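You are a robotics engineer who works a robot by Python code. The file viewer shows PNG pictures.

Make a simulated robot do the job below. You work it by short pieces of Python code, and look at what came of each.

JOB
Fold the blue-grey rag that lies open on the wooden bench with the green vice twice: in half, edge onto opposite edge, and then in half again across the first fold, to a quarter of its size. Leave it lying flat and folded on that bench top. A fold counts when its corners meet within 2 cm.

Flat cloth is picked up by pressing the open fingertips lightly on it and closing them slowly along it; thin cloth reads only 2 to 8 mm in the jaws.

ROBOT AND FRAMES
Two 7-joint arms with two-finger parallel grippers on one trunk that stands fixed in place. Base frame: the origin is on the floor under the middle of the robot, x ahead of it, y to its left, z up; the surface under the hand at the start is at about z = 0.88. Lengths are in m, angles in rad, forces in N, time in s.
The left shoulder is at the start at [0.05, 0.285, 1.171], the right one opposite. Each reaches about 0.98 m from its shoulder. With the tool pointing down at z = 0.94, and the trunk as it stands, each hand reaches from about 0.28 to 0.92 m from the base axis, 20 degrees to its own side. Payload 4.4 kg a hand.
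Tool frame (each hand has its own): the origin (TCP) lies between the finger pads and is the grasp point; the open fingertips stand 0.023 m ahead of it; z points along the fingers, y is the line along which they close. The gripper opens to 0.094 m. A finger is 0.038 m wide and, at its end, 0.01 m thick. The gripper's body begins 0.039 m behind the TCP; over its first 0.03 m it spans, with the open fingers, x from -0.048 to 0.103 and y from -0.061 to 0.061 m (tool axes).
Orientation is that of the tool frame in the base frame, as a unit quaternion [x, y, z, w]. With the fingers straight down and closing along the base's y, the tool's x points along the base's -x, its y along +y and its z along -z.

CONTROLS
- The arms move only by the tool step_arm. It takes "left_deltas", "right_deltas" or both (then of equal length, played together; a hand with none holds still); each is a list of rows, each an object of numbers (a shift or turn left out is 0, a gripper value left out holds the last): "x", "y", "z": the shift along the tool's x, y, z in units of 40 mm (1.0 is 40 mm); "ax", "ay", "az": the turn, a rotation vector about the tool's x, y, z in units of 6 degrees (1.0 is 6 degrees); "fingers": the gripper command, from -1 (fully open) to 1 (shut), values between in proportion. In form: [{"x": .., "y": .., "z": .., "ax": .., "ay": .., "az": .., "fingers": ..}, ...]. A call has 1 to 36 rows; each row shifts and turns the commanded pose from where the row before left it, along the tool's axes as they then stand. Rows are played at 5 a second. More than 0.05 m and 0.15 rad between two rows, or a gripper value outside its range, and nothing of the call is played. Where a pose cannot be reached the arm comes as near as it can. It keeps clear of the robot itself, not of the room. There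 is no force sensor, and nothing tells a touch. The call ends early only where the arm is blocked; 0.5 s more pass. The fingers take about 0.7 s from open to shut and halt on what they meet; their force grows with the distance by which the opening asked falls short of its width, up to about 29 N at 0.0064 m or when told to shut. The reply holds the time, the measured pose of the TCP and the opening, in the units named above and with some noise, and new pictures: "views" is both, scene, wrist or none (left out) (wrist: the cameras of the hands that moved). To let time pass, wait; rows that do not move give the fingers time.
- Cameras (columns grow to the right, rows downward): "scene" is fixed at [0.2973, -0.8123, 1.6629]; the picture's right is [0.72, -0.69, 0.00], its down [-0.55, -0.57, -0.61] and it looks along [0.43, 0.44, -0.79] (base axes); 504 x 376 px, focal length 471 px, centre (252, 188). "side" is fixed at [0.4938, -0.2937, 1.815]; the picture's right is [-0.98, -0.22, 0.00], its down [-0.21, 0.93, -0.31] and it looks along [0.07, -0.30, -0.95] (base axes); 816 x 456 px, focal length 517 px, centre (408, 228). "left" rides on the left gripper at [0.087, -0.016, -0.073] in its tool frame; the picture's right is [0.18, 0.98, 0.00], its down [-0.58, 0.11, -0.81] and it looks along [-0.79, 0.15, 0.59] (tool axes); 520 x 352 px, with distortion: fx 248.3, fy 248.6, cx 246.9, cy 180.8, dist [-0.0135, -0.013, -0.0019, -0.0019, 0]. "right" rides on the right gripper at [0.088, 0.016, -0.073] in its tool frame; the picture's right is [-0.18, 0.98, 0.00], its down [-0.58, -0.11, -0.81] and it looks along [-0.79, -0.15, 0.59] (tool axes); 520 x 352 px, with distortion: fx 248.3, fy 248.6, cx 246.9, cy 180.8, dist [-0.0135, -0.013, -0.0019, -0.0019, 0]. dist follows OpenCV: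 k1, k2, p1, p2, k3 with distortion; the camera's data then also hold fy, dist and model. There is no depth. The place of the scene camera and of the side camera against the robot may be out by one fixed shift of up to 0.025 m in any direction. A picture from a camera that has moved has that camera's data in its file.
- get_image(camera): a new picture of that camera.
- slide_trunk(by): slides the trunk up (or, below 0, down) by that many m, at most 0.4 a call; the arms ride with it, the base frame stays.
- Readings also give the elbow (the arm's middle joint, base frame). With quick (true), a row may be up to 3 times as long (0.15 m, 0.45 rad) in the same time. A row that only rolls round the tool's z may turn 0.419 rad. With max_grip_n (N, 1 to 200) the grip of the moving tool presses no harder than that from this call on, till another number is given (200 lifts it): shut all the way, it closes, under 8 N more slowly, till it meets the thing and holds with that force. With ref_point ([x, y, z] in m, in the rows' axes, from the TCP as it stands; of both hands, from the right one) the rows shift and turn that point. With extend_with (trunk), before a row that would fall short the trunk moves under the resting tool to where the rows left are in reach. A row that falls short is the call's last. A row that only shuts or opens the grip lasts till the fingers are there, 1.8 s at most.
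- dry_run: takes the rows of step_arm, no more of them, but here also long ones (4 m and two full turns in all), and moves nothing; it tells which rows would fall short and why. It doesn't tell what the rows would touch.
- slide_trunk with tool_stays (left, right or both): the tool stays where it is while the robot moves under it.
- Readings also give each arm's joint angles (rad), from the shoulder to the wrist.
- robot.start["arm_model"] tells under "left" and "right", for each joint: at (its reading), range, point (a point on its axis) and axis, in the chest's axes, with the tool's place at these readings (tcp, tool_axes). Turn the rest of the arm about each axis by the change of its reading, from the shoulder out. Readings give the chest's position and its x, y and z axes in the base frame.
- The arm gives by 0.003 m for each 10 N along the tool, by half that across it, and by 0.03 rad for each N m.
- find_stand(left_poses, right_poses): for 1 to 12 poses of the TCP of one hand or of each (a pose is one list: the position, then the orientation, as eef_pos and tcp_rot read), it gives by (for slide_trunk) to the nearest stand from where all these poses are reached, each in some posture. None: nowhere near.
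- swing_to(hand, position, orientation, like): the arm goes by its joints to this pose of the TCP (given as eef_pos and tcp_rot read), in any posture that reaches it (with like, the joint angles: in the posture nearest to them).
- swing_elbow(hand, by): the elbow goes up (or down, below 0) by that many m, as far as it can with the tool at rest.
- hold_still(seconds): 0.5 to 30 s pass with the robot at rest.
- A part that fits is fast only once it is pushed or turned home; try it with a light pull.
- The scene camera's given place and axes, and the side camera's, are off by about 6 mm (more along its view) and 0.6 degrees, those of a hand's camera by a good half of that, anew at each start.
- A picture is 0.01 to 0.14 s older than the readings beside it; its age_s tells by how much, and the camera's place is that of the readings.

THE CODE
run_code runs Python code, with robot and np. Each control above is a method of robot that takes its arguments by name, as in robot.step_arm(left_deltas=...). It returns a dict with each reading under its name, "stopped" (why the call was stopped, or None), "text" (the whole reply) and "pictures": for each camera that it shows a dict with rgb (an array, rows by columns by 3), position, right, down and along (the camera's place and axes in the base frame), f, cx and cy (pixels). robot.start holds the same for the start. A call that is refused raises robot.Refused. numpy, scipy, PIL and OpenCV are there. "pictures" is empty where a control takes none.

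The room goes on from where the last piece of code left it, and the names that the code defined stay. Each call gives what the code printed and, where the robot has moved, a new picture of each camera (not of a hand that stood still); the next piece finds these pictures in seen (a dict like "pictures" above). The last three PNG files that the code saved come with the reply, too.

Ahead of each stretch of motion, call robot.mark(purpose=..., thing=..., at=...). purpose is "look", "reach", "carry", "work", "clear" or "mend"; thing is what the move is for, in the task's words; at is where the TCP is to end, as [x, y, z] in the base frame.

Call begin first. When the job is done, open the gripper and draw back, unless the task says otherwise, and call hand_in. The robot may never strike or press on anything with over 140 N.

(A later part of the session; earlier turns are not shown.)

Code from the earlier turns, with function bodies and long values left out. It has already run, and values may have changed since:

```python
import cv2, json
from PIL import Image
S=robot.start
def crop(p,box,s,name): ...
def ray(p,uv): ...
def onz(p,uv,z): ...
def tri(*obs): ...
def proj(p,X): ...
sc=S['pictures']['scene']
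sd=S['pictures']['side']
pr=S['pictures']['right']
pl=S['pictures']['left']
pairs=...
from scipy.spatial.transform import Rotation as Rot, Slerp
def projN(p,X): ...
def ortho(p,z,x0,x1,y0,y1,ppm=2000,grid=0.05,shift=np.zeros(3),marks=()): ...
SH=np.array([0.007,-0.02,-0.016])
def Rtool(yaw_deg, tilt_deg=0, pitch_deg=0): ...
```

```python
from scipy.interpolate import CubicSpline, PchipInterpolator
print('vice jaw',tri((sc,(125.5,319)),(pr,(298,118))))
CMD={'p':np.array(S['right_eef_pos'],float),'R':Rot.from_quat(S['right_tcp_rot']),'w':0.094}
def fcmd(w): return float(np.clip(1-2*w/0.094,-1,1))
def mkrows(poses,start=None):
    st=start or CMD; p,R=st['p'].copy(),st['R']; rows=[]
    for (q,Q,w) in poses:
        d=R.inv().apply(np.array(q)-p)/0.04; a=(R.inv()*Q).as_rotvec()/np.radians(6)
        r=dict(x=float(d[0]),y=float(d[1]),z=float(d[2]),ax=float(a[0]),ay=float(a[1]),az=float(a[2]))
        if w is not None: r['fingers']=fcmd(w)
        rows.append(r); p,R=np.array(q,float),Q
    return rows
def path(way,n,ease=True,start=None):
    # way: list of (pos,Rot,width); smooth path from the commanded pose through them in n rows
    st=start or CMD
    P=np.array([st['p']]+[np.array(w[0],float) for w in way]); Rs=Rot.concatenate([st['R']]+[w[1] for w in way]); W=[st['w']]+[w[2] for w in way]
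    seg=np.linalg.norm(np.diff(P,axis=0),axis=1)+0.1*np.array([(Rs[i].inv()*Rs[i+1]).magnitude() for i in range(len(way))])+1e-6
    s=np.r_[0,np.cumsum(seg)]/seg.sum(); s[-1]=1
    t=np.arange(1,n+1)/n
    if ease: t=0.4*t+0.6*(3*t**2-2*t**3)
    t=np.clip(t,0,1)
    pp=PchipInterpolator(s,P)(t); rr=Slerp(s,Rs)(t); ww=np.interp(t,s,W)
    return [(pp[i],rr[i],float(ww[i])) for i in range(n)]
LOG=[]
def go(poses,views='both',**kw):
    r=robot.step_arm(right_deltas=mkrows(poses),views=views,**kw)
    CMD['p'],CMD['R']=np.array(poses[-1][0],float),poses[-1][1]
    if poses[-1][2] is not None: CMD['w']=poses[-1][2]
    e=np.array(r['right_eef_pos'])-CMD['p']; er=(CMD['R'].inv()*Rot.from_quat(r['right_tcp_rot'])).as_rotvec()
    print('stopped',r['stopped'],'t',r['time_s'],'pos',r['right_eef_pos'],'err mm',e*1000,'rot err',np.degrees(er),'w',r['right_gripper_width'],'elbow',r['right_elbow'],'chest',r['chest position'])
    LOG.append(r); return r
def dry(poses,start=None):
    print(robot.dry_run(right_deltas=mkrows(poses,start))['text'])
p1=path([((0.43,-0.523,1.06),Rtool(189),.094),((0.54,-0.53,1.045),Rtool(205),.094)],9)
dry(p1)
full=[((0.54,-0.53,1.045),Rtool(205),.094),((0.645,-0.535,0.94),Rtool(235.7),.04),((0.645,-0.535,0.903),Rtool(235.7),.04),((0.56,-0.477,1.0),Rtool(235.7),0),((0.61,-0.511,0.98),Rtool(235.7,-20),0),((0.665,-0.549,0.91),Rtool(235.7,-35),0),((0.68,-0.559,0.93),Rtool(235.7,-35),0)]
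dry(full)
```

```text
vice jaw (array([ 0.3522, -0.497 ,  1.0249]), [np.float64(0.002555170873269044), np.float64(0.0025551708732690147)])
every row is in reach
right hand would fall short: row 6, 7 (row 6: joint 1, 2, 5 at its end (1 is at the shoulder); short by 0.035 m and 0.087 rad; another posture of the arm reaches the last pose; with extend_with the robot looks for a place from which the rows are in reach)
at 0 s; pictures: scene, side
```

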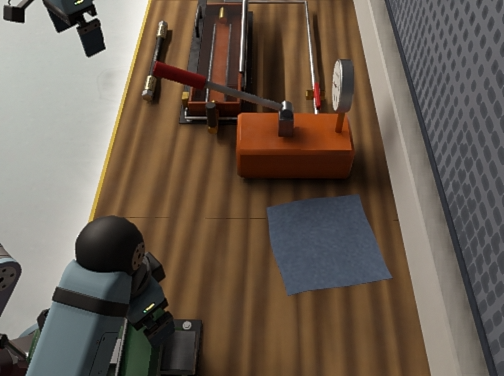

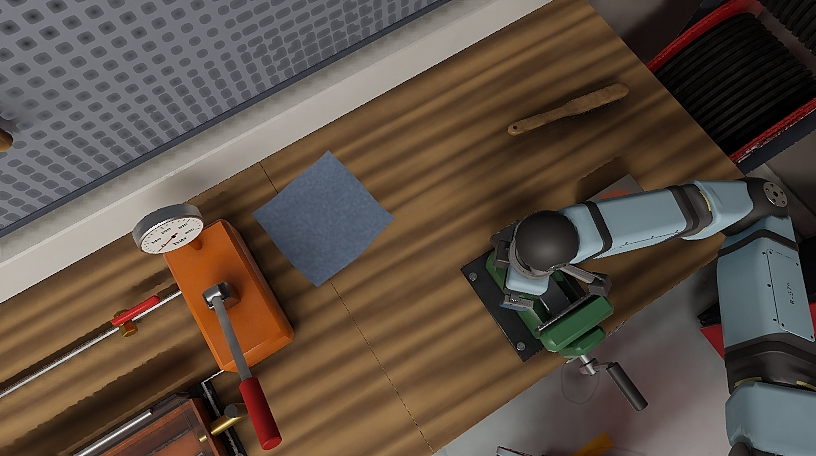

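```python
from scipy.optimize import least_squares, minimize
AM=S['arm_model']['right']; Q0=np.array(AM['at']); PT=np.array(AM['point']); AX=np.array(AM['axis']); AX/=np.linalg.norm(AX,axis=1)[:,None]; RNG=np.array(AM['range'])
TA=np.array(AM['tool_axes']).T
def fk(q,cz=1.1706):
    R=np.eye(3);t=np.zeros(3);pts=[]
    for i in range(7):
        pts.append(R@PT[i]+t)
        Ri=Rot.from_rotvec(AX[i]*(q[i]-Q0[i])).as_matrix()
        t=R@(PT[i]-Ri@PT[i])+t; R=R@Ri
    c=np.array([0,0,cz])
    return R@np.array(AM['tcp'])+t+c, R@TA, np.array(pts)+c
def ik(p,R,q0,cz=1.1706,ez=None):
    def f(q):
        a,b,pts=fk(q,cz); r=list((a-p)*100)+list(Rot.from_matrix(b.T@R.as_matrix()).as_rotvec()*20)+list((q-q0)*0.02)
        if ez is not None: r.append((pts[3][2]-ez)*3)
        return np.array(r)
    s=least_squares(f,np.clip(q0,RNG[:,0]+.051,RNG[:,1]-.051),bounds=(RNG[:,0]+.05,RNG[:,1]-.05))
    a,b,pts=fk(s.x,cz); return s.x,np.linalg.norm(a-p),pts
sc2=dict(sc);sc2['position']=np.array(sc['position'])+SH; sd2=dict(sd);sd2['position']=np.array(sd['position'])+SH
print('vice jaw',tri((sc2,(125.5,319)),(pr,(298,118))))
for cz in (1.1706,1.25):
  for ez in (None,1.2,1.4):
    q=Q0.copy(); print('cz',cz,'ez',ez)
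    for p,R,w in full+[((0.68,-0.443,0.903),Rtool(145.7),0),((0.572,-0.60,0.91),Rtool(145.7,-35),0),((0.572,-0.60,0.91),Rtool(145.7,35),0)]:
        q,e,pts=ik(np.array(p),R,q,cz,ez); print(np.round(p,3),np.round(R.as_matrix()[:,2],2),np.round(q,2),'err %.4f'%e,'elb',np.round(pts[3],3),'wr',np.round(pts[5],3))
```

```text
8 -1.21] err 0.0422 elb [ 0.364 -0.528  1.308] wr [ 0.699 -0.595  1.099]
[ 0.68  -0.443  0.903] [ 0.  0. -1.] [-1.1   2.52  0.43  1.4   2.24 -0.87  0.9 ] err 0.0043 elb [ 0.366 -0.524  1.31 ] wr [ 0.674 -0.444  1.068]
[ 0.572 -0.6    0.91 ] [ 0.32  0.47 -0.82] [-1.04  1.82  0.59  1.51  2.4  -0.82  0.3 ] err 0.0000 elb [ 0.158 -0.689  1.215] wr [ 0.52  -0.677  1.043]
[ 0.572 -0.6    0.91 ] [-0.32 -0.47 -0.82] [-1.02  2.5   0.15  1.47  1.92 -1.19  0.98] err 0.0000 elb [ 0.348 -0.534  1.332] wr [ 0.624 -0.523  1.043]
cz 1.1706 ez 1.2
[ 0.54  -0.53   1.045] [ 0.  0. -1.] [-1.1   1.84  1.1   1.77  1.69 -1.53  0.01] err 0.0000 elb [ 0.171 -0.684  1.222] wr [ 0.54  -0.53   1.207]
[ 0.645 -0.535  0.94 ] [ 0.  0. -1.] [-1.1   2.22  0.64  1.42  1.97 -1.1  -0.71] err 0.0000 elb [ 0.292 -0.612  1.275] wr [ 0.645 -0.535  1.102]
[ 0.645 -0.535  0.903] [ 0.  0. -1.] [-1.1   2.3   0.49  1.4   2.09 -0.96 -0.75] err 0.0000 elb [ 0.315 -0.591  1.285] wr [ 0.645 -0.535  1.065]
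[ 0.56  -0.477  1.   ] [ 0.  0. -1.] [-1.1   1.97  0.96  1.79  1.71 -1.36 -0.42] err 0.0000 elb [ 0.215 -0.665  1.242] wr [ 0.56  -0.477  1.162]
[ 0.61  -0.511  0.98 ] [-0.28  0.19 -0.94] [-1.1   2.21  0.72  1.38  2.22 -1.43 -0.79] err 0.0000 elb [ 0.289 -0.615  1.275] wr [ 0.656 -0.542  1.132]
[ 0.665 -0.549  0.91 ] [-0.47  0.32 -0.82] [-1.1   2.52  0.18  1.14  2.81 -1.32 -1.2 ] err 0.0406 elb [ 0.364 -0.528  1.308] wr [ 0.688 -0.585  1.08 ]
[ 0.68  -0.559  0.93 ] [-0.47  0.32 -0.82] [-1.1   2.52  0.19  1.08  2.81 -1.38 -1.21] err 0.0422 elb [ 0.364 -0.528  1.308] wr [ 0.699 -0.595  1.099]
[ 0.68  -0.443  0.903] [ 0.  0. -1.] [-1.1   2.52  0.43  1.4   2.24 -0.87  0.9 ] err 0.0043 elb [ 0.366 -0.524  1.31 ] wr [ 0.674 -0.444  1.068]
[ 0.572 -0.6    0.91 ] [ 0.32  0.47 -0.82] [-1.1   1.8   0.67  1.51  2.35 -0.83  0.33] err 0.0000 elb [ 0.154 -0.691  1.206] wr [ 0.52  -0.677  1.043]
[ 0.572 -0.6    0.91 ] [-0.32 -0.47 -0.82] [-1.1   2.29  0.46  1.47  1.67 -1.41  1.04] err 0.0001 elb [ 0.312 -0.594  1.283] wr [ 0.624 -0.523  1.043]
cz 1.1706 ez 1.4
[ 0.54  -0.53   1.045] [ 0.  0. -1.] [-0.5   2.27  0.11  1.77  2.15 -1.04 -0.17] err 0.0000 elb [ 0.197 -0.606  1.399] wr [ 0.54  -0.53   1.207]
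[ 0.645 -0.535  0.94 ] [ 0.  0. -1.] [-0.93  2.52  0.13  1.42  2.49 -0.84 -0.95] err 0.0000 elb [ 0.337 -0.529  1.358] wr [ 0.645 -0.535  1.102]
[ 0.645 -0.535  0.903] [ 0.  0. -1.] [-1.01  2.52  0.15  1.4   2.49 -0.79 -0.95] err 0.0001 elb [ 0.35  -0.529  1.336] wr [ 0.645 -0.535  1.065]
[ 0.56  -0.477  1.   ] [ 0.  0. -1.] [-0.66  2.38  0.18  1.79  2.18 -0.9  -0.62] err 0.0000 elb [ 0.253 -0.573  1.4  ] wr [ 0.56  -0.477  1.162]
[ 0.61  -0.511  0.98 ] [-0.28  0.19 -0.94] [-0.9   2.52  0.14  1.38  2.71 -1.21 -1.08] err 0.0000 elb [ 0.331 -0.529  1.366] wr [ 0.656 -0.542  1.132]
[ 0.665 -0.549  0.91 ] [-0.47  0.32 -0.82] [-1.1   2.52  0.18  1.14  2.81 -1.32 -1.2 ] err 0.0406 elb [ 0.364 -0.528  1.308] wr [ 0.688 -0.585  1.08 ]
[ 0.68  -0.559  0.93 ] [-0.47  0.32 -0.82] [-1.1   2.52  0.19  1.08  2.81 -1.38 -1.21] err 0.0422 elb [ 0.364 -0.528  1.308] wr [ 0.699 -0.595  1.099]
[ 0.68  -0.443  0.903] [ 0.  0. -1.] [-1.1   2.52  0.43  1.4   2.24 -0.87  0.9 ] err 0.0043 elb [ 0.366 -0.524  1.31 ] wr [ 0.674 -0.444  1.068]
[ 0.572 -0.6    0.91 ] [ 0.32  0.47 -0.82] [-0.82  2.02  0.15  1.51  2.81 -0.7   0.03] err 0.0001 elb [ 0.198 -0.663  1.281] wr [ 0.52  -0.677  1.043]
[ 0.572 -0.6    0.91 ] [-0.32 -0.47 -0.82] [-1.01  2.52  0.13  1.47  1.94 -1.17  0.98] err 0.0001 elb [ 0.35  -0.529  1.335] wr [ 0.624 -0.523  1.043]
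cz 1.25 ez None
[ 0.54  -0.53   1.045] [ 0.  0. -1.] [-0.95  1.93  0.69  1.77  1.72 -1.25  0.  ] err 0.0000 elb [ 0.187 -0.674  1.33 ] wr [ 0.54  -0.53   1.207]
[ 0.645 -0.535  0.94 ] [ 0.  0. -1.] [-1.1   2.51  0.18  1.36  2.47 -0.74 -0.95] err 0.0000 elb [ 0.363 -0.53   1.387] wr [ 0.645 -0.535  1.102]
[ 0.645 -0.535  0.903] [ 0.  0. -1.] [-1.1   2.52  0.13  1.42  2.48 -0.61 -0.94] err 0.0215 elb [ 0.364 -0.529  1.387] wr [ 0.623 -0.535  1.081]
[ 0.56  -0.477  1.   ] [ 0.  0. -1.] [-0.81  2.52  0.06  1.76  2.32 -0.66 -0.7 ] err 0.0000 elb [ 0.311 -0.53   1.471] wr [ 0.56  -0.477  1.162]
[ 0.61  -0.511  0.98 ] [-0.28  0.19 -0.94] [-1.08  2.44  0.28  1.34  2.59 -1.14 -1.03] err 0.0000 elb [ 0.346 -0.551  1.386] wr [ 0.656 -0.542  1.132]
[ 0.665 -0.549  0.91 ] [-0.47  0.32 -0.82] [-1.1   2.52  0.11  1.28  2.81 -1.07 -1.21] err 0.0740 elb [ 0.364 -0.529  1.387] wr [ 0.653 -0.574  1.114]
[ 0.68  -0.559  0.93 ] [-0.47  0.32 -0.82] [-1.1   2.52  0.13  1.22  2.81 -1.13 -1.22] err 0.0728 elb [ 0.364 -0.529  1.387] wr [ 0.667 -0.583  1.13 ]
[ 0.68  -0.443  0.903] [ 0.  0. -1.] [-1.1   2.52  0.3   1.51  2.23 -0.61  0.92] err 0.0463 elb [ 0.365 -0.526  1.388] wr [ 0.632 -0.456  1.098]
[ 0.572 -0.6    0.91 ] [ 0.32  0.47 -0.82] [-1.1   1.99  0.34  1.45  2.81 -0.62 -0.03] err 0.0046 elb [ 0.217 -0.666  1.314] wr [ 0.516 -0.673  1.048]
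[ 0.572 -0.6    0.91 ] [-0.32 -0.47 -0.82] [-1.1   2.52  0.11  1.49  1.91 -1.    1.04] err 0.0209 elb [ 0.364 -0.529  1.387] wr [ 0.602 -0.527  1.065]
cz 1.25 ez 1.2
[ 0.54  -0.53   1.045] [ 0.  0. -1.] [-1.1   1.88  0.9   1.77  1.66 -1.32  0.01] err 0.0000 elb [ 0.181 -0.681  1.303] wr [ 0.54  -0.53   1.207]
[ 0.645 -0.535  0.94 ] [ 0.  0. -1.] [-1.1   2.51  0.18  1.36  2.46 -0.74 -0.94] err 0.0002 elb [ 0.362 -0.531  1.386] wr [ 0.645 -0.535  1.102]
[ 0.645 -0.535  0.903] [ 0.  0. -1.] [-1.1   2.52  0.13  1.42  2.48 -0.61 -0.94] err 0.0215 elb [ 0.364 -0.529  1.387] wr [ 0.623 -0.535  1.081]
[ 0.56  -0.477  1.   ] [ 0.  0. -1.] [-1.1   2.05  0.73  1.76  1.71 -1.13 -0.42] err 0.0001 elb [ 0.241 -0.651  1.33 ] wr [ 0.56  -0.477  1.162]
[ 0.61  -0.511  0.98 ] [-0.28  0.19 -0.94] [-1.1   2.39  0.36  1.34  2.5  -1.17 -0.98] err 0.0001 elb [ 0.338 -0.565  1.375] wr [ 0.656 -0.542  1.132]
[ 0.665 -0.549  0.91 ] [-0.47  0.32 -0.82] [-1.1   2.52  0.11  1.28  2.81 -1.07 -1.21] err 0.0740 elb [ 0.364 -0.529  1.387] wr [ 0.653 -0.574  1.114]
[ 0.68  -0.559  0.93 ] [-0.47  0.32 -0.82] [-1.1   2.52  0.13  1.22  2.81 -1.13 -1.22] err 0.0728 elb [ 0.364 -0.529  1.387] wr [ 0.667 -0.583  1.13 ]
[ 0.68  -0.443  0.903] [ 0.  0. -1.] [-1.1   2.52  0.3   1.51  2.23 -0.61  0.92] err 0.0463 elb [ 0.365 -0.526  1.388] wr [ 0.632 -0.456  1.098]
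[ 0.572 -0.6    0.91 ] [ 0.32  0.47 -0.82] [-1.1   1.99  0.34  1.45  2.81 -0.62 -0.04] err 0.0046 elb [ 0.217 -0.666  1.314] wr [ 0.516 -0.673  1.048]
[ 0.572 -0.6    0.91 ] [-0.32 -0.47 -0.82] [-1.1   2.52  0.11  1.49  1.91 -1.    1.04] err 0.0209 elb [ 0.364 -0.529  1.387] wr [ 0.602 -0.527  1.065]
cz 1.25 ez 1.4
[ 0.54  -0.53   1.045] [ 0.  0. -1.] [-0.73  2.1   0.32  1.77  1.9  -1.05 -0.05] err 0.0000 elb [ 0.208 -0.645  1.4  ] wr [ 0.54  -0.53   1.207]
[ 0.645 -0.535  0.94 ] [ 0.  0. -1.] [-1.1   2.52  0.17  1.36  2.48 -0.74 -0.95] err 0.0000 elb [ 0.364 -0.528  1.387] wr [ 0.645 -0.535  1.102]
[ 0.645 -0.535  0.903] [ 0.  0. -1.] [-1.1   2.52  0.13  1.42  2.48 -0.61 -0.94] err 0.0215 elb [ 0.364 -0.529  1.387] wr [ 0.623 -0.535  1.081]
[ 0.56  -0.477  1.   ] [ 0.  0. -1.] [-0.9   2.23  0.38  1.76  1.92 -0.92 -0.48] err 0.0000 elb [ 0.268 -0.612  1.4  ] wr [ 0.56  -0.477  1.162]
[ 0.61  -0.511  0.98 ] [-0.28  0.19 -0.94] [-1.06  2.51  0.17  1.34  2.71 -1.1  -1.1 ] err 0.0000 elb [ 0.358 -0.53   1.399] wr [ 0.656 -0.542  1.132]
[ 0.665 -0.549  0.91 ] [-0.47  0.32 -0.82] [-1.1   2.52  0.11  1.28  2.81 -1.07 -1.21] err 0.0740 elb [ 0.364 -0.529  1.387] wr [ 0.653 -0.574  1.114]
[ 0.68  -0.559  0.93 ] [-0.47  0.32 -0.82] [-1.1   2.52  0.13  1.22  2.81 -1.13 -1.22] err 0.0728 elb [ 0.364 -0.529  1.387] wr [ 0.667 -0.583  1.13 ]
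[ 0.68  -0.443  0.903] [ 0.  0. -1.] [-1.1   2.52  0.3   1.51  2.23 -0.61  0.92] err 0.0463 elb [ 0.365 -0.526  1.388] wr [ 0.632 -0.456  1.098]
[ 0.572 -0.6    0.91 ] [ 0.32  0.47 -0.82] [-1.1   1.99  0.34  1.45  2.81 -0.62 -0.03] err 0.0045 elb [ 0.217 -0.665  1.314] wr [ 0.517 -0.673  1.048]
[ 0.572 -0.6    0.91 ] [-0.32 -0.47 -0.82] [-1.1   2.52  0.11  1.49  1.91 -1.    1.04] err 0.0209 elb [ 0.364 -0.529  1.387] wr [ 0.602 -0.527  1.065]
at 0 s; pictures: none, as the robot has not moved
```

```python
print('vice jaw',tri((sc2,(125.5,319)),(pr,(298,118))))
for ez in (1.15,1.25):
    q=np.array([1.3,1.0,-1.2,1.7,1.5,-1.7,0]); print('ez',ez)
    for p,R,w in full+[((0.68,-0.443,0.903),Rtool(145.7),0),((0.572,-0.60,0.91),Rtool(145.7,35),0)]:
        q,e,pts=ik(np.array(p),R,q,1.1706,ez); print(np.round(p,3),np.round(q,2),'err %.4f'%e,'elb',np.round(pts[3],3),'wr',np.round(pts[5],3))
for tgt,R,ez in [((0.54,-0.53,1.06),Rtool(205),1.16),((0.54,-0.53,1.08),Rtool(205),1.2)]:
    q1,e,pts=ik(np.array(tgt),R,np.array([1.3,1.0,-1.2,1.7,1.5,-1.7,0]),ez=ez); print(q1,e)
    for t in np.linspace(0,1,11):
        a,b,pts=fk(Q0+(q1-Q0)*t); print(round(t,1),a,b[:,2],'elb',pts[3])
```

```text
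vice jaw (array([ 0.3642, -0.5033,  1.0018]), [np.float64(0.012650548804340208), np.float64(0.012650548804340267)])
ez 1.15
[ 0.54  -0.53   1.045] [ 1.35  1.31 -1.23  1.77  1.54 -1.72  0.02] err 0.0000 elb [ 0.175 -0.686  1.15 ] wr [ 0.54  -0.53   1.207]
[ 0.645 -0.535  0.94 ] [ 1.48  1.08 -1.6   1.42  1.54 -1.45 -0.64] err 0.0000 elb [ 0.263 -0.647  1.15 ] wr [ 0.645 -0.535  1.102]
[ 0.645 -0.535  0.903] [ 1.49  1.07 -1.71  1.4   1.57 -1.36 -0.64] err 0.0000 elb [ 0.269 -0.643  1.15 ] wr [ 0.645 -0.535  1.065]
[ 0.56  -0.477  1.   ] [ 1.42  1.22 -1.41  1.79  1.53 -1.6  -0.41] err 0.0000 elb [ 0.211 -0.673  1.15 ] wr [ 0.56  -0.477  1.162]
[ 0.61  -0.511  0.98 ] [ 1.47  1.07 -1.52  1.37  1.81 -1.74 -0.65] err 0.0000 elb [ 0.269 -0.644  1.15 ] wr [ 0.656 -0.542  1.132]
[ 0.665 -0.549  0.91 ] [ 1.52  0.8  -1.9   0.8   2.13 -1.81 -1.01] err 0.0000 elb [ 0.357 -0.572  1.15 ] wr [ 0.742 -0.601  1.043]
[ 0.68  -0.559  0.93 ] [ 1.52  0.75 -1.87  0.68  2.11 -1.87 -1.05] err 0.0000 elb [ 0.37  -0.557  1.15 ] wr [ 0.757 -0.611  1.063]
[ 0.68  -0.443  0.903] [ 1.51  0.91 -1.73  1.38  1.57 -1.36  1.07] err 0.0000 elb [ 0.323 -0.604  1.15 ] wr [ 0.68  -0.443  1.065]
[ 0.572 -0.6    0.91 ] [ 1.49  1.09 -1.77  1.47  1.23 -1.81  0.99] err 0.0000 elb [ 0.26  -0.649  1.15 ] wr [ 0.624 -0.523  1.043]
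ez 1.25
[ 0.54  -0.53   1.045] [ 2.24  1.26 -2.29  1.77  1.74 -1.46 -0.  ] err 0.0000 elb [ 0.171 -0.68   1.249] wr [ 0.54  -0.53   1.207]
[ 0.645 -0.535  0.94 ] [ 1.95  0.98 -2.34  1.42  1.87 -1.18 -0.68] err 0.0000 elb [ 0.284 -0.625  1.25 ] wr [ 0.645 -0.535  1.102]
[ 0.645 -0.535  0.903] [ 1.94  0.93 -2.43  1.4   1.92 -1.07 -0.69] err 0.0000 elb [ 0.299 -0.615  1.25 ] wr [ 0.645 -0.535  1.065]
[ 0.56  -0.477  1.   ] [ 2.08  1.16 -2.24  1.79  1.73 -1.34 -0.43] err 0.0000 elb [ 0.216 -0.663  1.25 ] wr [ 0.56  -0.477  1.162]
[ 0.61  -0.511  0.98 ] [ 1.95  0.98 -2.26  1.37  2.12 -1.49 -0.75] err 0.0000 elb [ 0.282 -0.626  1.25 ] wr [ 0.656 -0.542  1.132]
[ 0.665 -0.549  0.91 ] [ 1.73  0.68 -2.52  0.8   2.58 -1.67 -1.15] err 0.0000 elb [ 0.382 -0.54   1.208] wr [ 0.742 -0.601  1.043]
[ 0.68  -0.559  0.93 ] [ 1.72  0.65 -2.52  0.68  2.6  -1.74 -1.19] err 0.0001 elb [ 0.391 -0.528  1.204] wr [ 0.757 -0.611  1.063]
[ 0.68  -0.443  0.903] [ 1.88  0.78 -2.36  1.38  1.93 -1.07  1.02] err 0.0000 elb [ 0.348 -0.57   1.25 ] wr [ 0.68  -0.443  1.065]
[ 0.572 -0.6    0.91 ] [ 1.95  0.94 -2.49  1.47  1.55 -1.52  1.04] err 0.0000 elb [ 0.295 -0.617  1.25 ] wr [ 0.624 -0.523  1.043]
[ 1.4431  1.3107 -1.2948  1.7707  1.5688 -1.7266  0.0192] 3.077907782651174e-08
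0.0 [ 0.3659 -0.5196  1.04  ] [ 0.     -0.0003 -1.    ] elb [ 0.0331 -0.6898  1.0582]
0.1 [ 0.3875 -0.5125  1.0351] [-0.0011  0.0368 -0.9993] elb [ 0.0543 -0.6892  1.0551]
0.2 [ 0.4088 -0.5056  1.032 ] [-0.0036  0.0638 -0.998 ] elb [ 0.0754 -0.6886  1.0557]
0.3 [ 0.4295 -0.4995  1.0305] [-0.007   0.0809 -0.9967] elb [ 0.0958 -0.688   1.0599]
0.4 [ 0.4494 -0.4948  1.0306] [-0.0103  0.0888 -0.996 ] elb [ 0.1148 -0.6874  1.0674]
0.5 [ 0.4683 -0.4922  1.0322] [-0.0129  0.0883 -0.996 ] elb [ 0.1319 -0.6869  1.078 ]
0.6 [ 0.4858 -0.4925  1.0351] [-0.0141  0.0804 -0.9967] elb [ 0.1467 -0.6864  1.0912]
0.7 [ 0.502  -0.496   1.0394] [-0.0135  0.0663 -0.9977] elb [ 0.1588 -0.686   1.1065]
0.8 [ 0.5166 -0.5032  1.045 ] [-0.0109  0.0473 -0.9988] elb [ 0.1679 -0.6858  1.1234]
0.9 [ 0.5294 -0.5145  1.0518] [-0.0064  0.0248 -0.9997] elb [ 0.1737 -0.6858  1.1414]
1.0 [ 0.54 -0.53  1.06] [-0. -0. -1.] elb [ 0.1763 -0.6859  1.1599]
[ 1.8202  1.3117 -1.6955  1.7633  1.6556 -1.6727  0.0159] 1.4815605680194203e-07
0.0 [ 0.3659 -0.5196  1.04  ] [ 0.     -0.0003 -1.    ] elb [ 0.0331 -0.6898  1.0582]
0.1 [ 0.3901 -0.5071  1.0347] [-0.002   0.0478 -0.9989] elb [ 0.0589 -0.689   1.0546]
0.2 [ 0.4138 -0.495   1.0321] [-0.0067  0.0814 -0.9967] elb [ 0.0844 -0.6882  1.0565]
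0.3 [ 0.4363 -0.4843  1.032 ] [-0.0126  0.101  -0.9948] elb [ 0.1086 -0.6874  1.0636]
0.4 [ 0.4573 -0.4762  1.034 ] [-0.0184  0.1079 -0.994 ] elb [ 0.1303 -0.6866  1.0755]
0.5 [ 0.4766 -0.4719  1.0379] [-0.0226  0.1037 -0.9943] elb [ 0.1487 -0.6859  1.0914]
0.6 [ 0.4941 -0.4722  1.0433] [-0.0244  0.0909 -0.9956] elb [ 0.1632 -0.6855  1.1105]
0.7 [ 0.5095 -0.4778  1.0503] [-0.023   0.0717 -0.9972] elb [ 0.173  -0.6852  1.1319]
0.8 [ 0.5225 -0.4893  1.0588] [-0.0184  0.0486 -0.9986] elb [ 0.1781 -0.6852  1.1546]
0.9 [ 0.5329 -0.5068  1.0688] [-0.0107  0.024  -0.9997] elb [ 0.1782 -0.6854  1.1775]
1.0 [ 0.54 -0.53  1.08] [-0. -0. -1.] elb [ 0.1735 -0.6859  1.1995]
at 0 s; pictures: none, as the robot has not moved
```

```python
Rs=Rot.from_quat(S['right_tcp_rot']); ps=np.array(S['right_eef_pos'])
CAMT={k:Rs.inv().apply(np.array(pr[k])-(ps if k=='position' else 0)) for k in ('position','right','down','along')}
def camat(p,R):
    c=dict(pr)
    for k in CAMT: c[k]=R.apply(CAMT[k])+(np.array(p) if k=='position' else 0)
    return c
RAG={'A':np.array([0.702,-0.458,.88]),'B':np.array([0.861,-0.566,.88]),'C':np.array([0.755,-0.725,.88]),'D':np.array([0.596,-0.618,.88])}
for p,yaw in [((0.54,-0.53,1.06),205),((0.57,-0.53,1.07),195),((0.6,-0.54,1.07),195),((0.6,-0.54,1.05),190),((0.62,-0.54,1.08),200),((0.58,-0.54,1.07),190)]:
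    c=camat(p,Rtool(yaw)); print(p,yaw,{k:np.round(proj(c,v)).tolist() for k,v in RAG.items()})
    q1,e,pts=ik(np.array(p),Rtool(yaw),np.array([1.3,1.0,-1.2,1.7,1.5,-1.7,0]),ez=1.2); print('   ',q1,e)
```

```text
(0.54, -0.53, 1.06) 205 {'A': [267.0, 148.0], 'B': [186.0, 196.0], 'C': [76.0, 141.0], 'D': [148.0, 49.0]}
    [ 1.8327  1.3152 -1.7577  1.7706  1.6484 -1.623   0.0153] 1.6287829600098547e-07
(0.57, -0.53, 1.07) 195 {'A': [292.0, 123.0], 'B': [216.0, 187.0], 'C': [105.0, 141.0], 'D': [156.0, 30.0]}
    [ 1.7778  1.2491 -1.6825  1.6772  1.6447 -1.6479  0.1657] 1.0543026548365284e-07
(0.6, -0.54, 1.07) 195 {'A': [305.0, 106.0], 'B': [221.0, 177.0], 'C': [104.0, 125.0], 'D': [160.0, -5.0]}
    [ 1.7484  1.1912 -1.6584  1.5668  1.6362 -1.6482  0.1138] 7.832175628275081e-08
(0.6, -0.54, 1.05) 190 {'A': [316.0, 111.0], 'B': [234.0, 188.0], 'C': [114.0, 144.0], 'D': [157.0, 13.0]}
    [ 1.7558  1.1935 -1.7153  1.573   1.6387 -1.5981  0.2011] 8.874621793243203e-08
(0.62, -0.54, 1.08) 200 {'A': [301.0, 91.0], 'B': [209.0, 164.0], 'C': [87.0, 98.0], 'D': [159.0, -45.0]}
    [ 1.7274  1.1439 -1.6149  1.4957  1.6282 -1.6736  0.0045] 6.33289722835169e-08
(0.58, -0.54, 1.07) 190 {'A': [311.0, 114.0], 'B': [234.0, 185.0], 'C': [124.0, 144.0], 'D': [167.0, 27.0]}
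    [ 1.7701  1.2355 -1.6775  1.6311  1.641  -1.6481  0.2205] 9.747386374868319e-08
at 0 s; pictures: none, as the robot has not moved
```

```python
robot.mark(purpose="reach",thing="near edge of the blue-grey rag",at=[0.645,-0.535,0.905])
r=go(path([((0.385,-0.52,1.085),Rtool(182),.094)],3),views='none')
qn=np.array(r['right_joint angles']); print(qn)
q1,e,pts=ik(np.array((0.54,-0.53,1.06)),Rtool(205),np.array([1.3,1.0,-1.2,1.7,1.5,-1.7,0]),ez=1.19)
tr=np.array([fk(qn+(q1-qn)*t,r['chest position'][2])[0] for t in np.linspace(0,1,11)]); print(tr)
if tr[:,2].min()>1.05:
    r=robot.swing_to(hand='right',position=[0.54,-0.53,1.06],orientation=Rtool(205).as_quat().tolist(),like=q1.tolist())
    print(r['text']); CMD['p']=np.array([0.54,-0.53,1.06]); CMD['R']=Rtool(205)
```

```text
stopped None t 1.0 pos [0.3852, -0.5196, 1.0853] err mm [0.2 0.4 0.3] rot err [ 0.1146  0.002  -0.177 ] w 0.094 elbow [0.0518, -0.7025, 1.1203] chest [-0.0003, 0.0001, 1.172]
[-0.3    1.429  0.595  2.18   1.627 -1.888  0.518]
[[ 0.3845 -0.5188  1.0846]
 [ 0.4001 -0.5175  1.0748]
 [ 0.4167 -0.5145  1.0661]
 [ 0.4341 -0.5104  1.0587]
 [ 0.4517 -0.506   1.0529]
 [ 0.4692 -0.5021  1.049 ]
 [ 0.4862 -0.5     1.047 ]
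 [ 0.5022 -0.5007  1.0472]
 [ 0.5168 -0.5053  1.0495]
 [ 0.5296 -0.5148  1.0542]
 [ 0.54   -0.53    1.0614]]
at 1 s; pictures: scene, right, side
```

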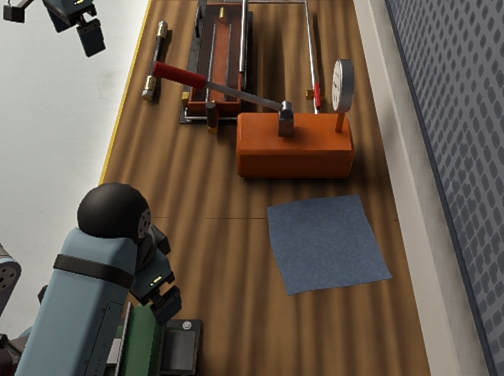

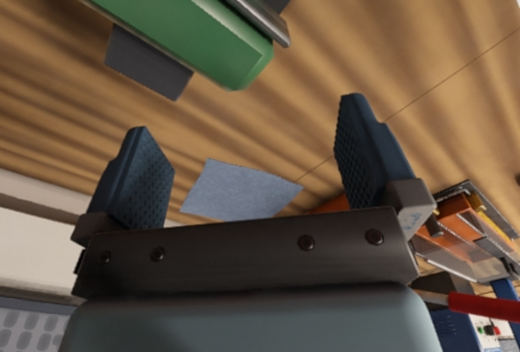

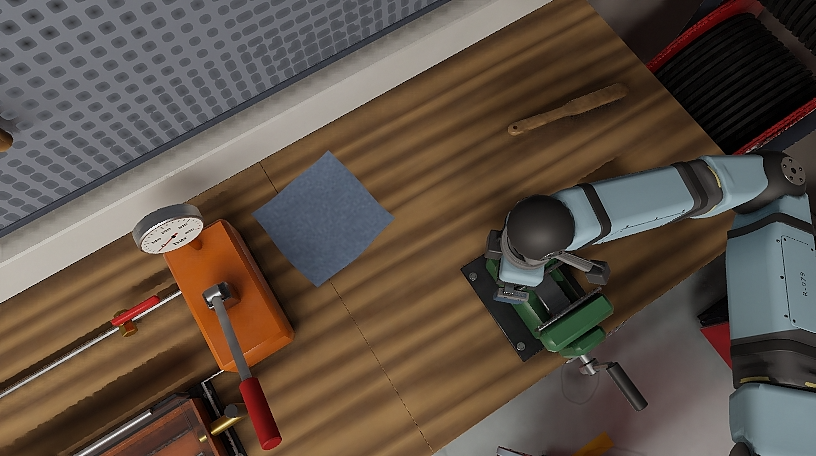

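```python
V1=seen['right']
print('vice jaw corner',tri((pr,(298,118)),(V1,(288,47))))
r=robot.swing_to(hand='right',position=[0.54,-0.53,1.06],orientation=Rtool(205).as_quat().tolist(),like=q1.tolist())
print(r['text']); CMD['p']=np.array([0.54,-0.53,1.06]); CMD['R']=Rtool(205)
V2=robot.get_image(camera='right')['pictures']['right']
crop(V2,(30,0,330,240),5,'a.png'); crop(V1,(160,130,330,240),6,'b.png'); crop(pr,(160,130,330,240),6,'c.png')
```

```text
vice jaw corner (array([ 0.3696, -0.4927,  1.0069]), [np.float64(0.0003578278577255078), np.float64(0.00035782785772551357)])
time_s: 6.2
left_eef_pos: [0.5859, -0.0673, 1.1698]
left_tcp_rot: [0.0, 1.0, 0.0, -0.001]
left_gripper_width: 0.0938
left_joint angles: [1.691, 0.084, -1.34, 1.368, -1.497, 1.831, -1.833]
left_elbow: [0.4661, 0.3014, 1.2272]
right_eef_pos: [0.5393, -0.5303, 1.0595]
right_tcp_rot: [-0.215, 0.977, 0.0, -0.001]
right_gripper_width: 0.094
right_joint angles: [1.655, 1.319, -1.552, 1.772, 1.613, -1.667, 0.023]
right_elbow: [0.173, -0.6876, 1.1845]
trunk travel left (down, up): [-0.25, 0.313]
chest position: [-0.0004, -0.0002, 1.1725]
chest axes: [[1.0, 0.0, 0.0002], [0.0, 1.0, 0.0], [-0.0002, 0.0, 1.0]]
at 6 s; pictures: scene, right, side, a.png, b.png, c.png
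```

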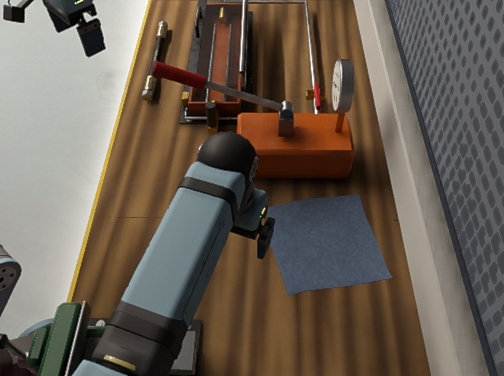

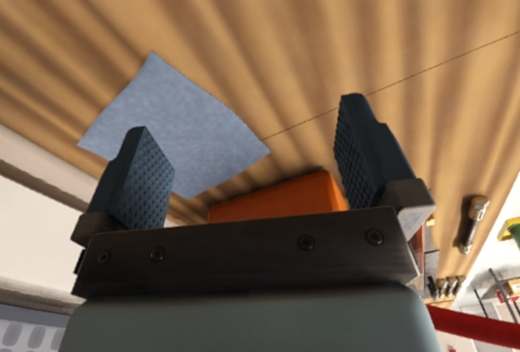

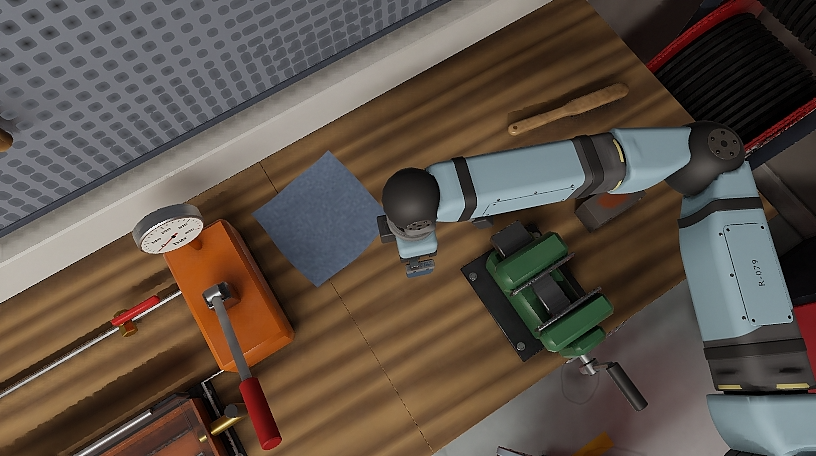

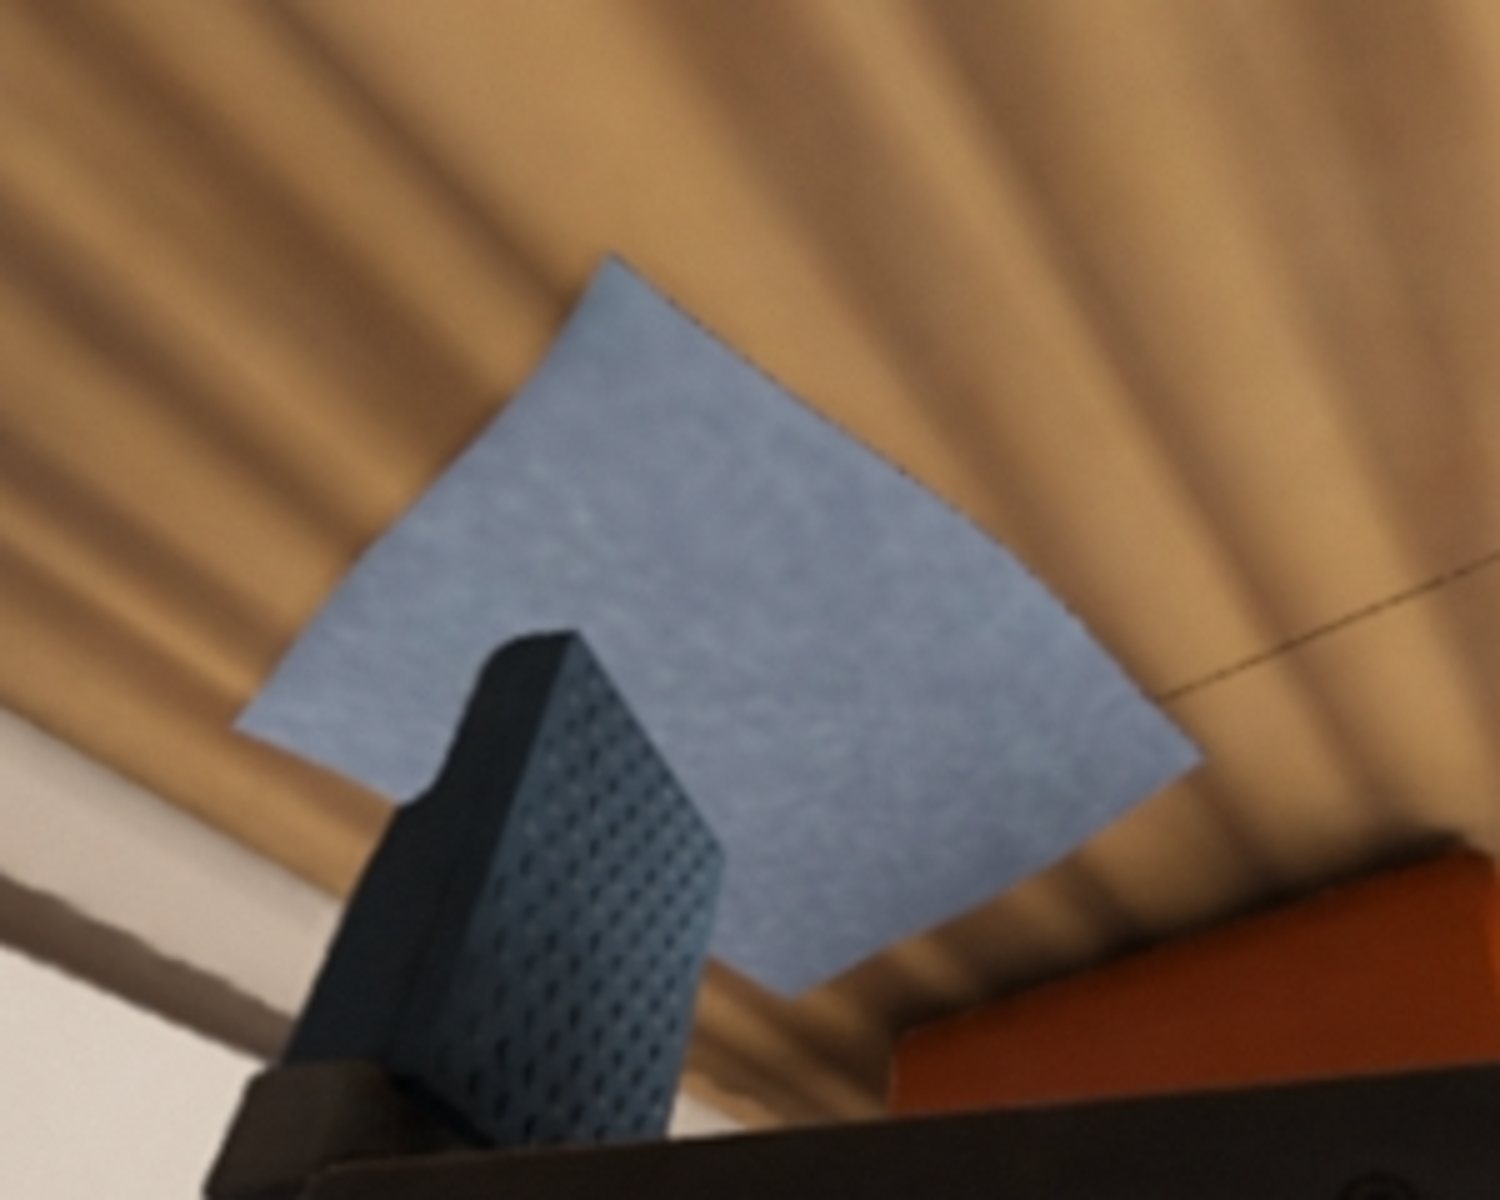

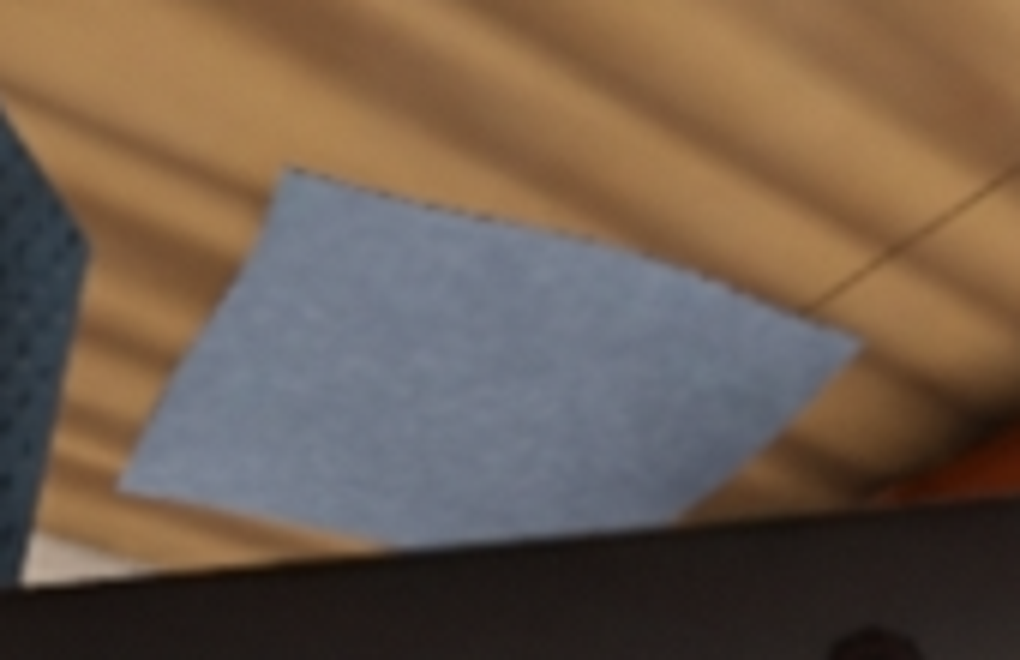

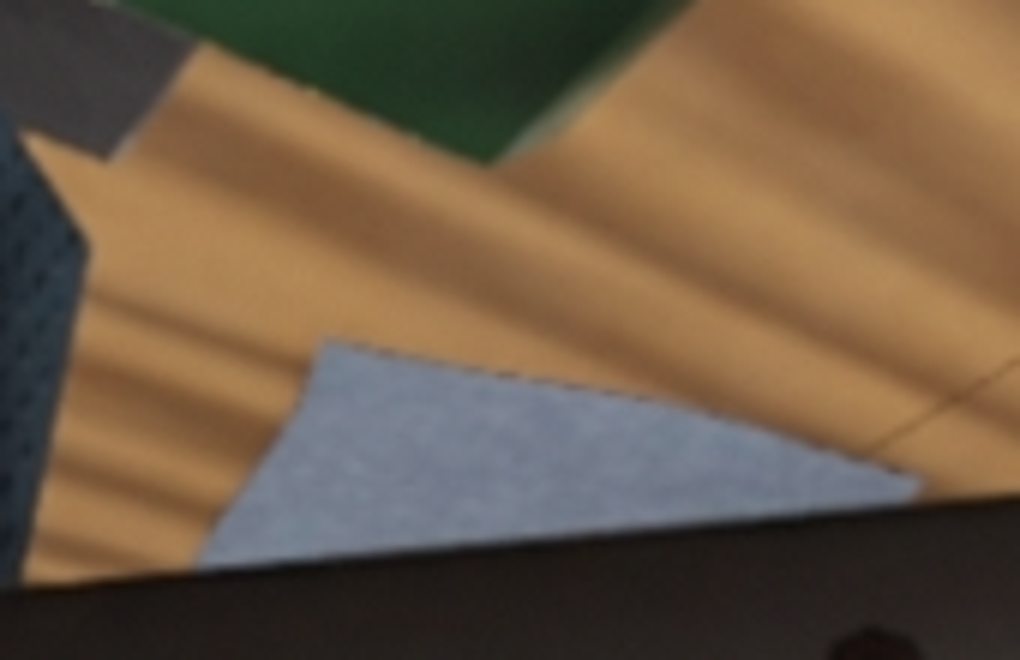

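```python
def zc(x,y,box,s): return (box[0]+x/s,box[1]+y/s)
OBS=[]
for k,(x,y) in {'D':(611,253),'C':(232,727),'B':(792,1000),'A':(1206,759)}.items(): OBS.append(('h',V2,k,zc(x,y,(30,0),5)))
for k,(x,y) in {'D':(286,166),'C':(116,489),'A':(865,344)}.items(): OBS.append(('h',V1,k,zc(x,y,(160,130),6)))
for k,(x,y) in {'D':(323,339),'A':(926,482)}.items(): OBS.append(('h',pr,k,zc(x,y,(160,130),6)))
for k,kk in zip('ABCD',list(pairs)[:4]):
    OBS.append(('sc',sc,k,pairs[kk][0])); OBS.append(('sd',sd,k,pairs[kk][1]))
def adj(p,v,local=False,shift=np.zeros(3)):
    c=dict(p); B=np.stack([p['right'],p['down'],p['along']],1).astype(float)
    B2=B@Rot.from_rotvec(v[3:6]).as_matrix()
    c['position']=np.array(p['position'])+B@v[:3]+shift; c['right'],c['down'],c['along']=B2.T; return c
def unpack(x): return dict(h=x[0:6],sc=x[6:12],sd=x[12:18],sh=x[18:21],z=x[21],P={k:np.r_[x[22+2*i:24+2*i],x[21]] for i,k in enumerate('ABCD')})
def res(x):
    u=unpack(x); r=[]
    for t,p,k,uv in OBS:
        c=adj(p,u[t],shift=np.zeros(3) if t=='h' else u['sh']); r+=list((proj(c,u['P'][k])-uv)/0.5)
    r+=list(u['h'][:3]/.002)+list(u['h'][3:]/.004)
    for t in('sc','sd'): r+=list(u[t][:3]/np.array([.004,.004,.007]))+list(u[t][3:]/.007)
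    r+=list(u['sh']/.013)
    return np.array(r)
x0=np.r_[np.zeros(21),.88,np.concatenate([RAG[k][:2] for k in 'ABCD'])]
s=least_squares(res,x0); U=unpack(s.x); print(U); print(np.round(s.fun,1))
cov=np.linalg.inv(s.jac.T@s.jac); print(np.sqrt(np.diag(cov))[21:])
P=U['P']
for a,b in ('AB','BC','CD','DA','AC','BD'): d=P[b]-P[a]; print(a,b,np.linalg.norm(d),np.degrees(np.arctan2(d[1],d[0])))
def H(p): return adj(p,U['h'])
def SC(p): return adj(p,U['sc'],shift=U['sh'])
def SD(p): return adj(p,U['sd'],shift=U['sh'])
Image.fromarray(ortho(H(V2),U['z'],.55,.9,-.76,-.42,3000,marks=list(P.values()))).save('a.png')
# fingertip corners in the tool frame, seen from the hand camera
c0=H(V2); Rm=Rot.from_quat(r['right_tcp_rot']); pm=np.array(r['right_eef_pos'])
for nm,uv,ysign in [('L near',zc(575,628,(30,0),5),-1),('L far',zc(727,852,(30,0),5),-1),('R near',(341.7,95.5),1),('R far',(333.5,149),1)]:
    o,d=ray(c0,uv); o=Rm.inv().apply(o-pm); d=Rm.inv().apply(d); print(nm,o+d*(ysign*0.047-o[1])/d[1], o+d*(0.023-o[2])/d[2])
```

```text
{'h': array([ 0.0021, -0.0013, -0.0016,  0.0012,  0.0063, -0.0001]), 'sc': array([ 0.0002,  0.0018, -0.0041, -0.004 ,  0.0009,  0.002 ]), 'sd': array([-0.0012,  0.0002, -0.0017, -0.0008, -0.0054,  0.0002]), 'sh': array([-0.0034, -0.0119,  0.0044]), 'z': np.float64(0.8827897583141356), 'P': {'A': array([ 0.6993, -0.4489,  0.8828]), 'B': array([ 0.8626, -0.5584,  0.8828]), 'C': array([ 0.754 , -0.7214,  0.8828]), 'D': array([ 0.5899, -0.611 ,  0.8828])}}
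[-0.7 -0.1  0.6 -0.3 -0.5 -0.5  0.1 -0.5 -0.3  0.9 -0.5  0.   0.2  0.6
  1.2 -0.1  0.6 -0.1 -0.1 -0.1 -0.1 -0.9 -0.1 -0.2 -0.3  0.4  0.1  0.4
 -0.4 -0.2  0.  -0.   0.6  0.8  1.  -0.7 -0.8  0.3  1.6 -0.   0.   0.4
 -0.6 -0.6  0.1  0.3 -0.3  0.  -0.2 -0.1 -0.8  0.  -0.3 -0.9  0.3]
[0.003  0.0021 0.0018 0.0032 0.0024 0.0028 0.0031 0.0018 0.0023]
A B 0.19660393223003236 -33.848143649955865
B C 0.1959038303222934 -123.67637014737288
C D 0.1978016306017399 146.0485531986145
D A 0.19554726931628075 55.973108462972526
A C 0.2779610697410693 -78.660366523104
B D 0.27772597883437283 -169.09142148994502
L near [ 0.0157 -0.047   0.0242] [ 0.0166 -0.0462  0.023 ]
L far [-0.0219 -0.047   0.0247] [-0.02   -0.0459  0.023 ]
R near [0.0217 0.047  0.0161] [0.0164 0.0492 0.023 ]
R far [-0.0122  0.047   0.0173] [-0.0187  0.0488  0.023 ]
at 6 s; pictures: a.png
```

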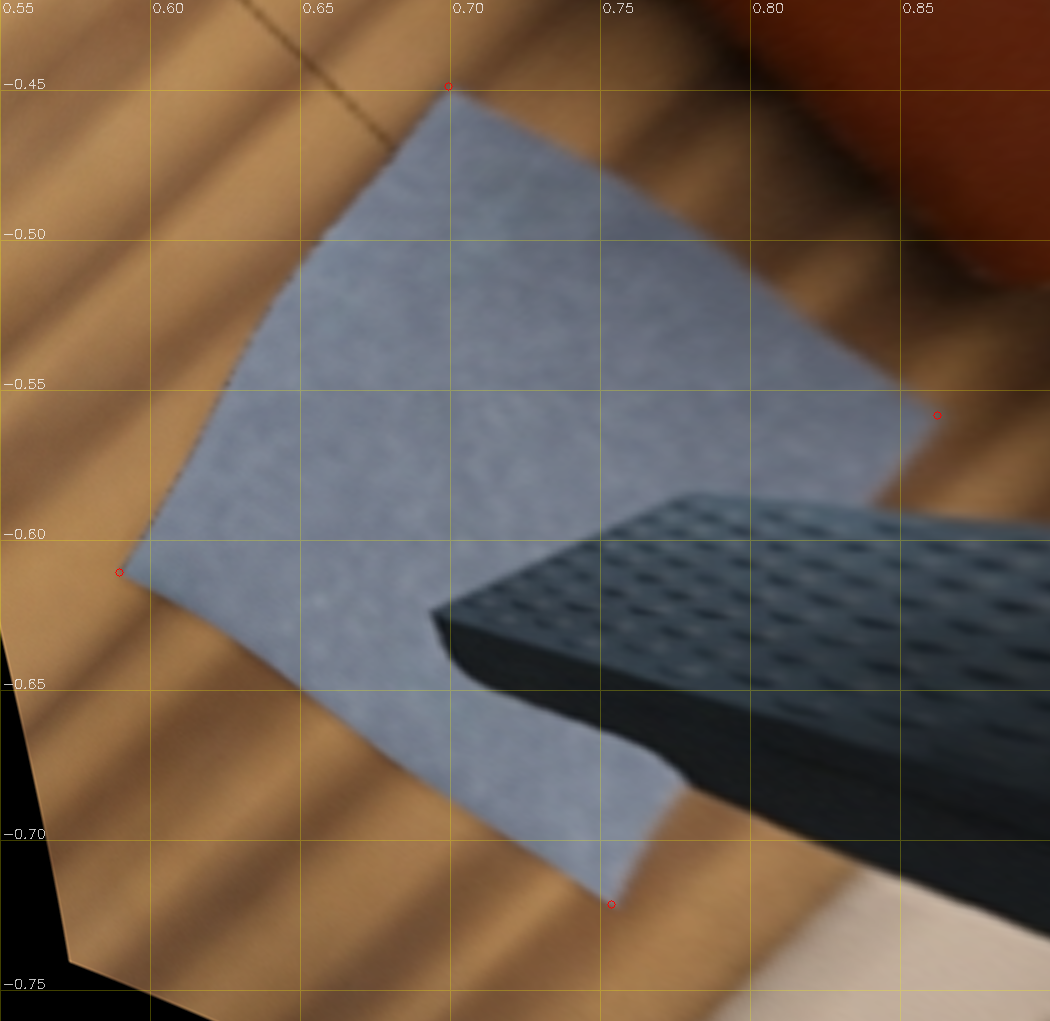

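```python
fd=np.array([np.cos(np.radians(-33.9)),np.sin(np.radians(-33.9)),0]); gd=np.array([-fd[1],fd[0],0])
mid=(P['A']+P['D'])/2
edge=mid-0.005*fd
g=edge+0.013*fd; g[2]=0.932
print(g)
robot.mark(purpose="reach",thing="near edge of the blue-grey rag",at=[float(g[0]),float(g[1]),0.905])
pp=path([(g+np.array([-0.02,0,0.04]),Rtool(231),.05),(g,Rtool(236.1),.036)],9)
dry(pp)
r=go(pp)
V3=r['pictures']['right']; crop(V3,(0,0,520,260),3,'a.png')
Image.fromarray(ortho(H(V3),U['z'],.58,.78,-.62,-.42,5000,grid=.01,marks=list(P.values())+[g])).save('b.png')
```

```text
[ 0.6513 -0.5344  0.932 ]
every row is in reach
stopped None t 8.3 pos [0.6514, -0.5351, 0.9314] err mm [ 0.1303 -0.7061 -0.6   ] rot err [-0.2561 -0.0066  0.0494] w 0.0361 elbow [0.2742, -0.6426, 1.1483] chest [-0.0003, -0.0007, 1.1708]
at 8 s; pictures: scene, right, side, a.png, b.png
```

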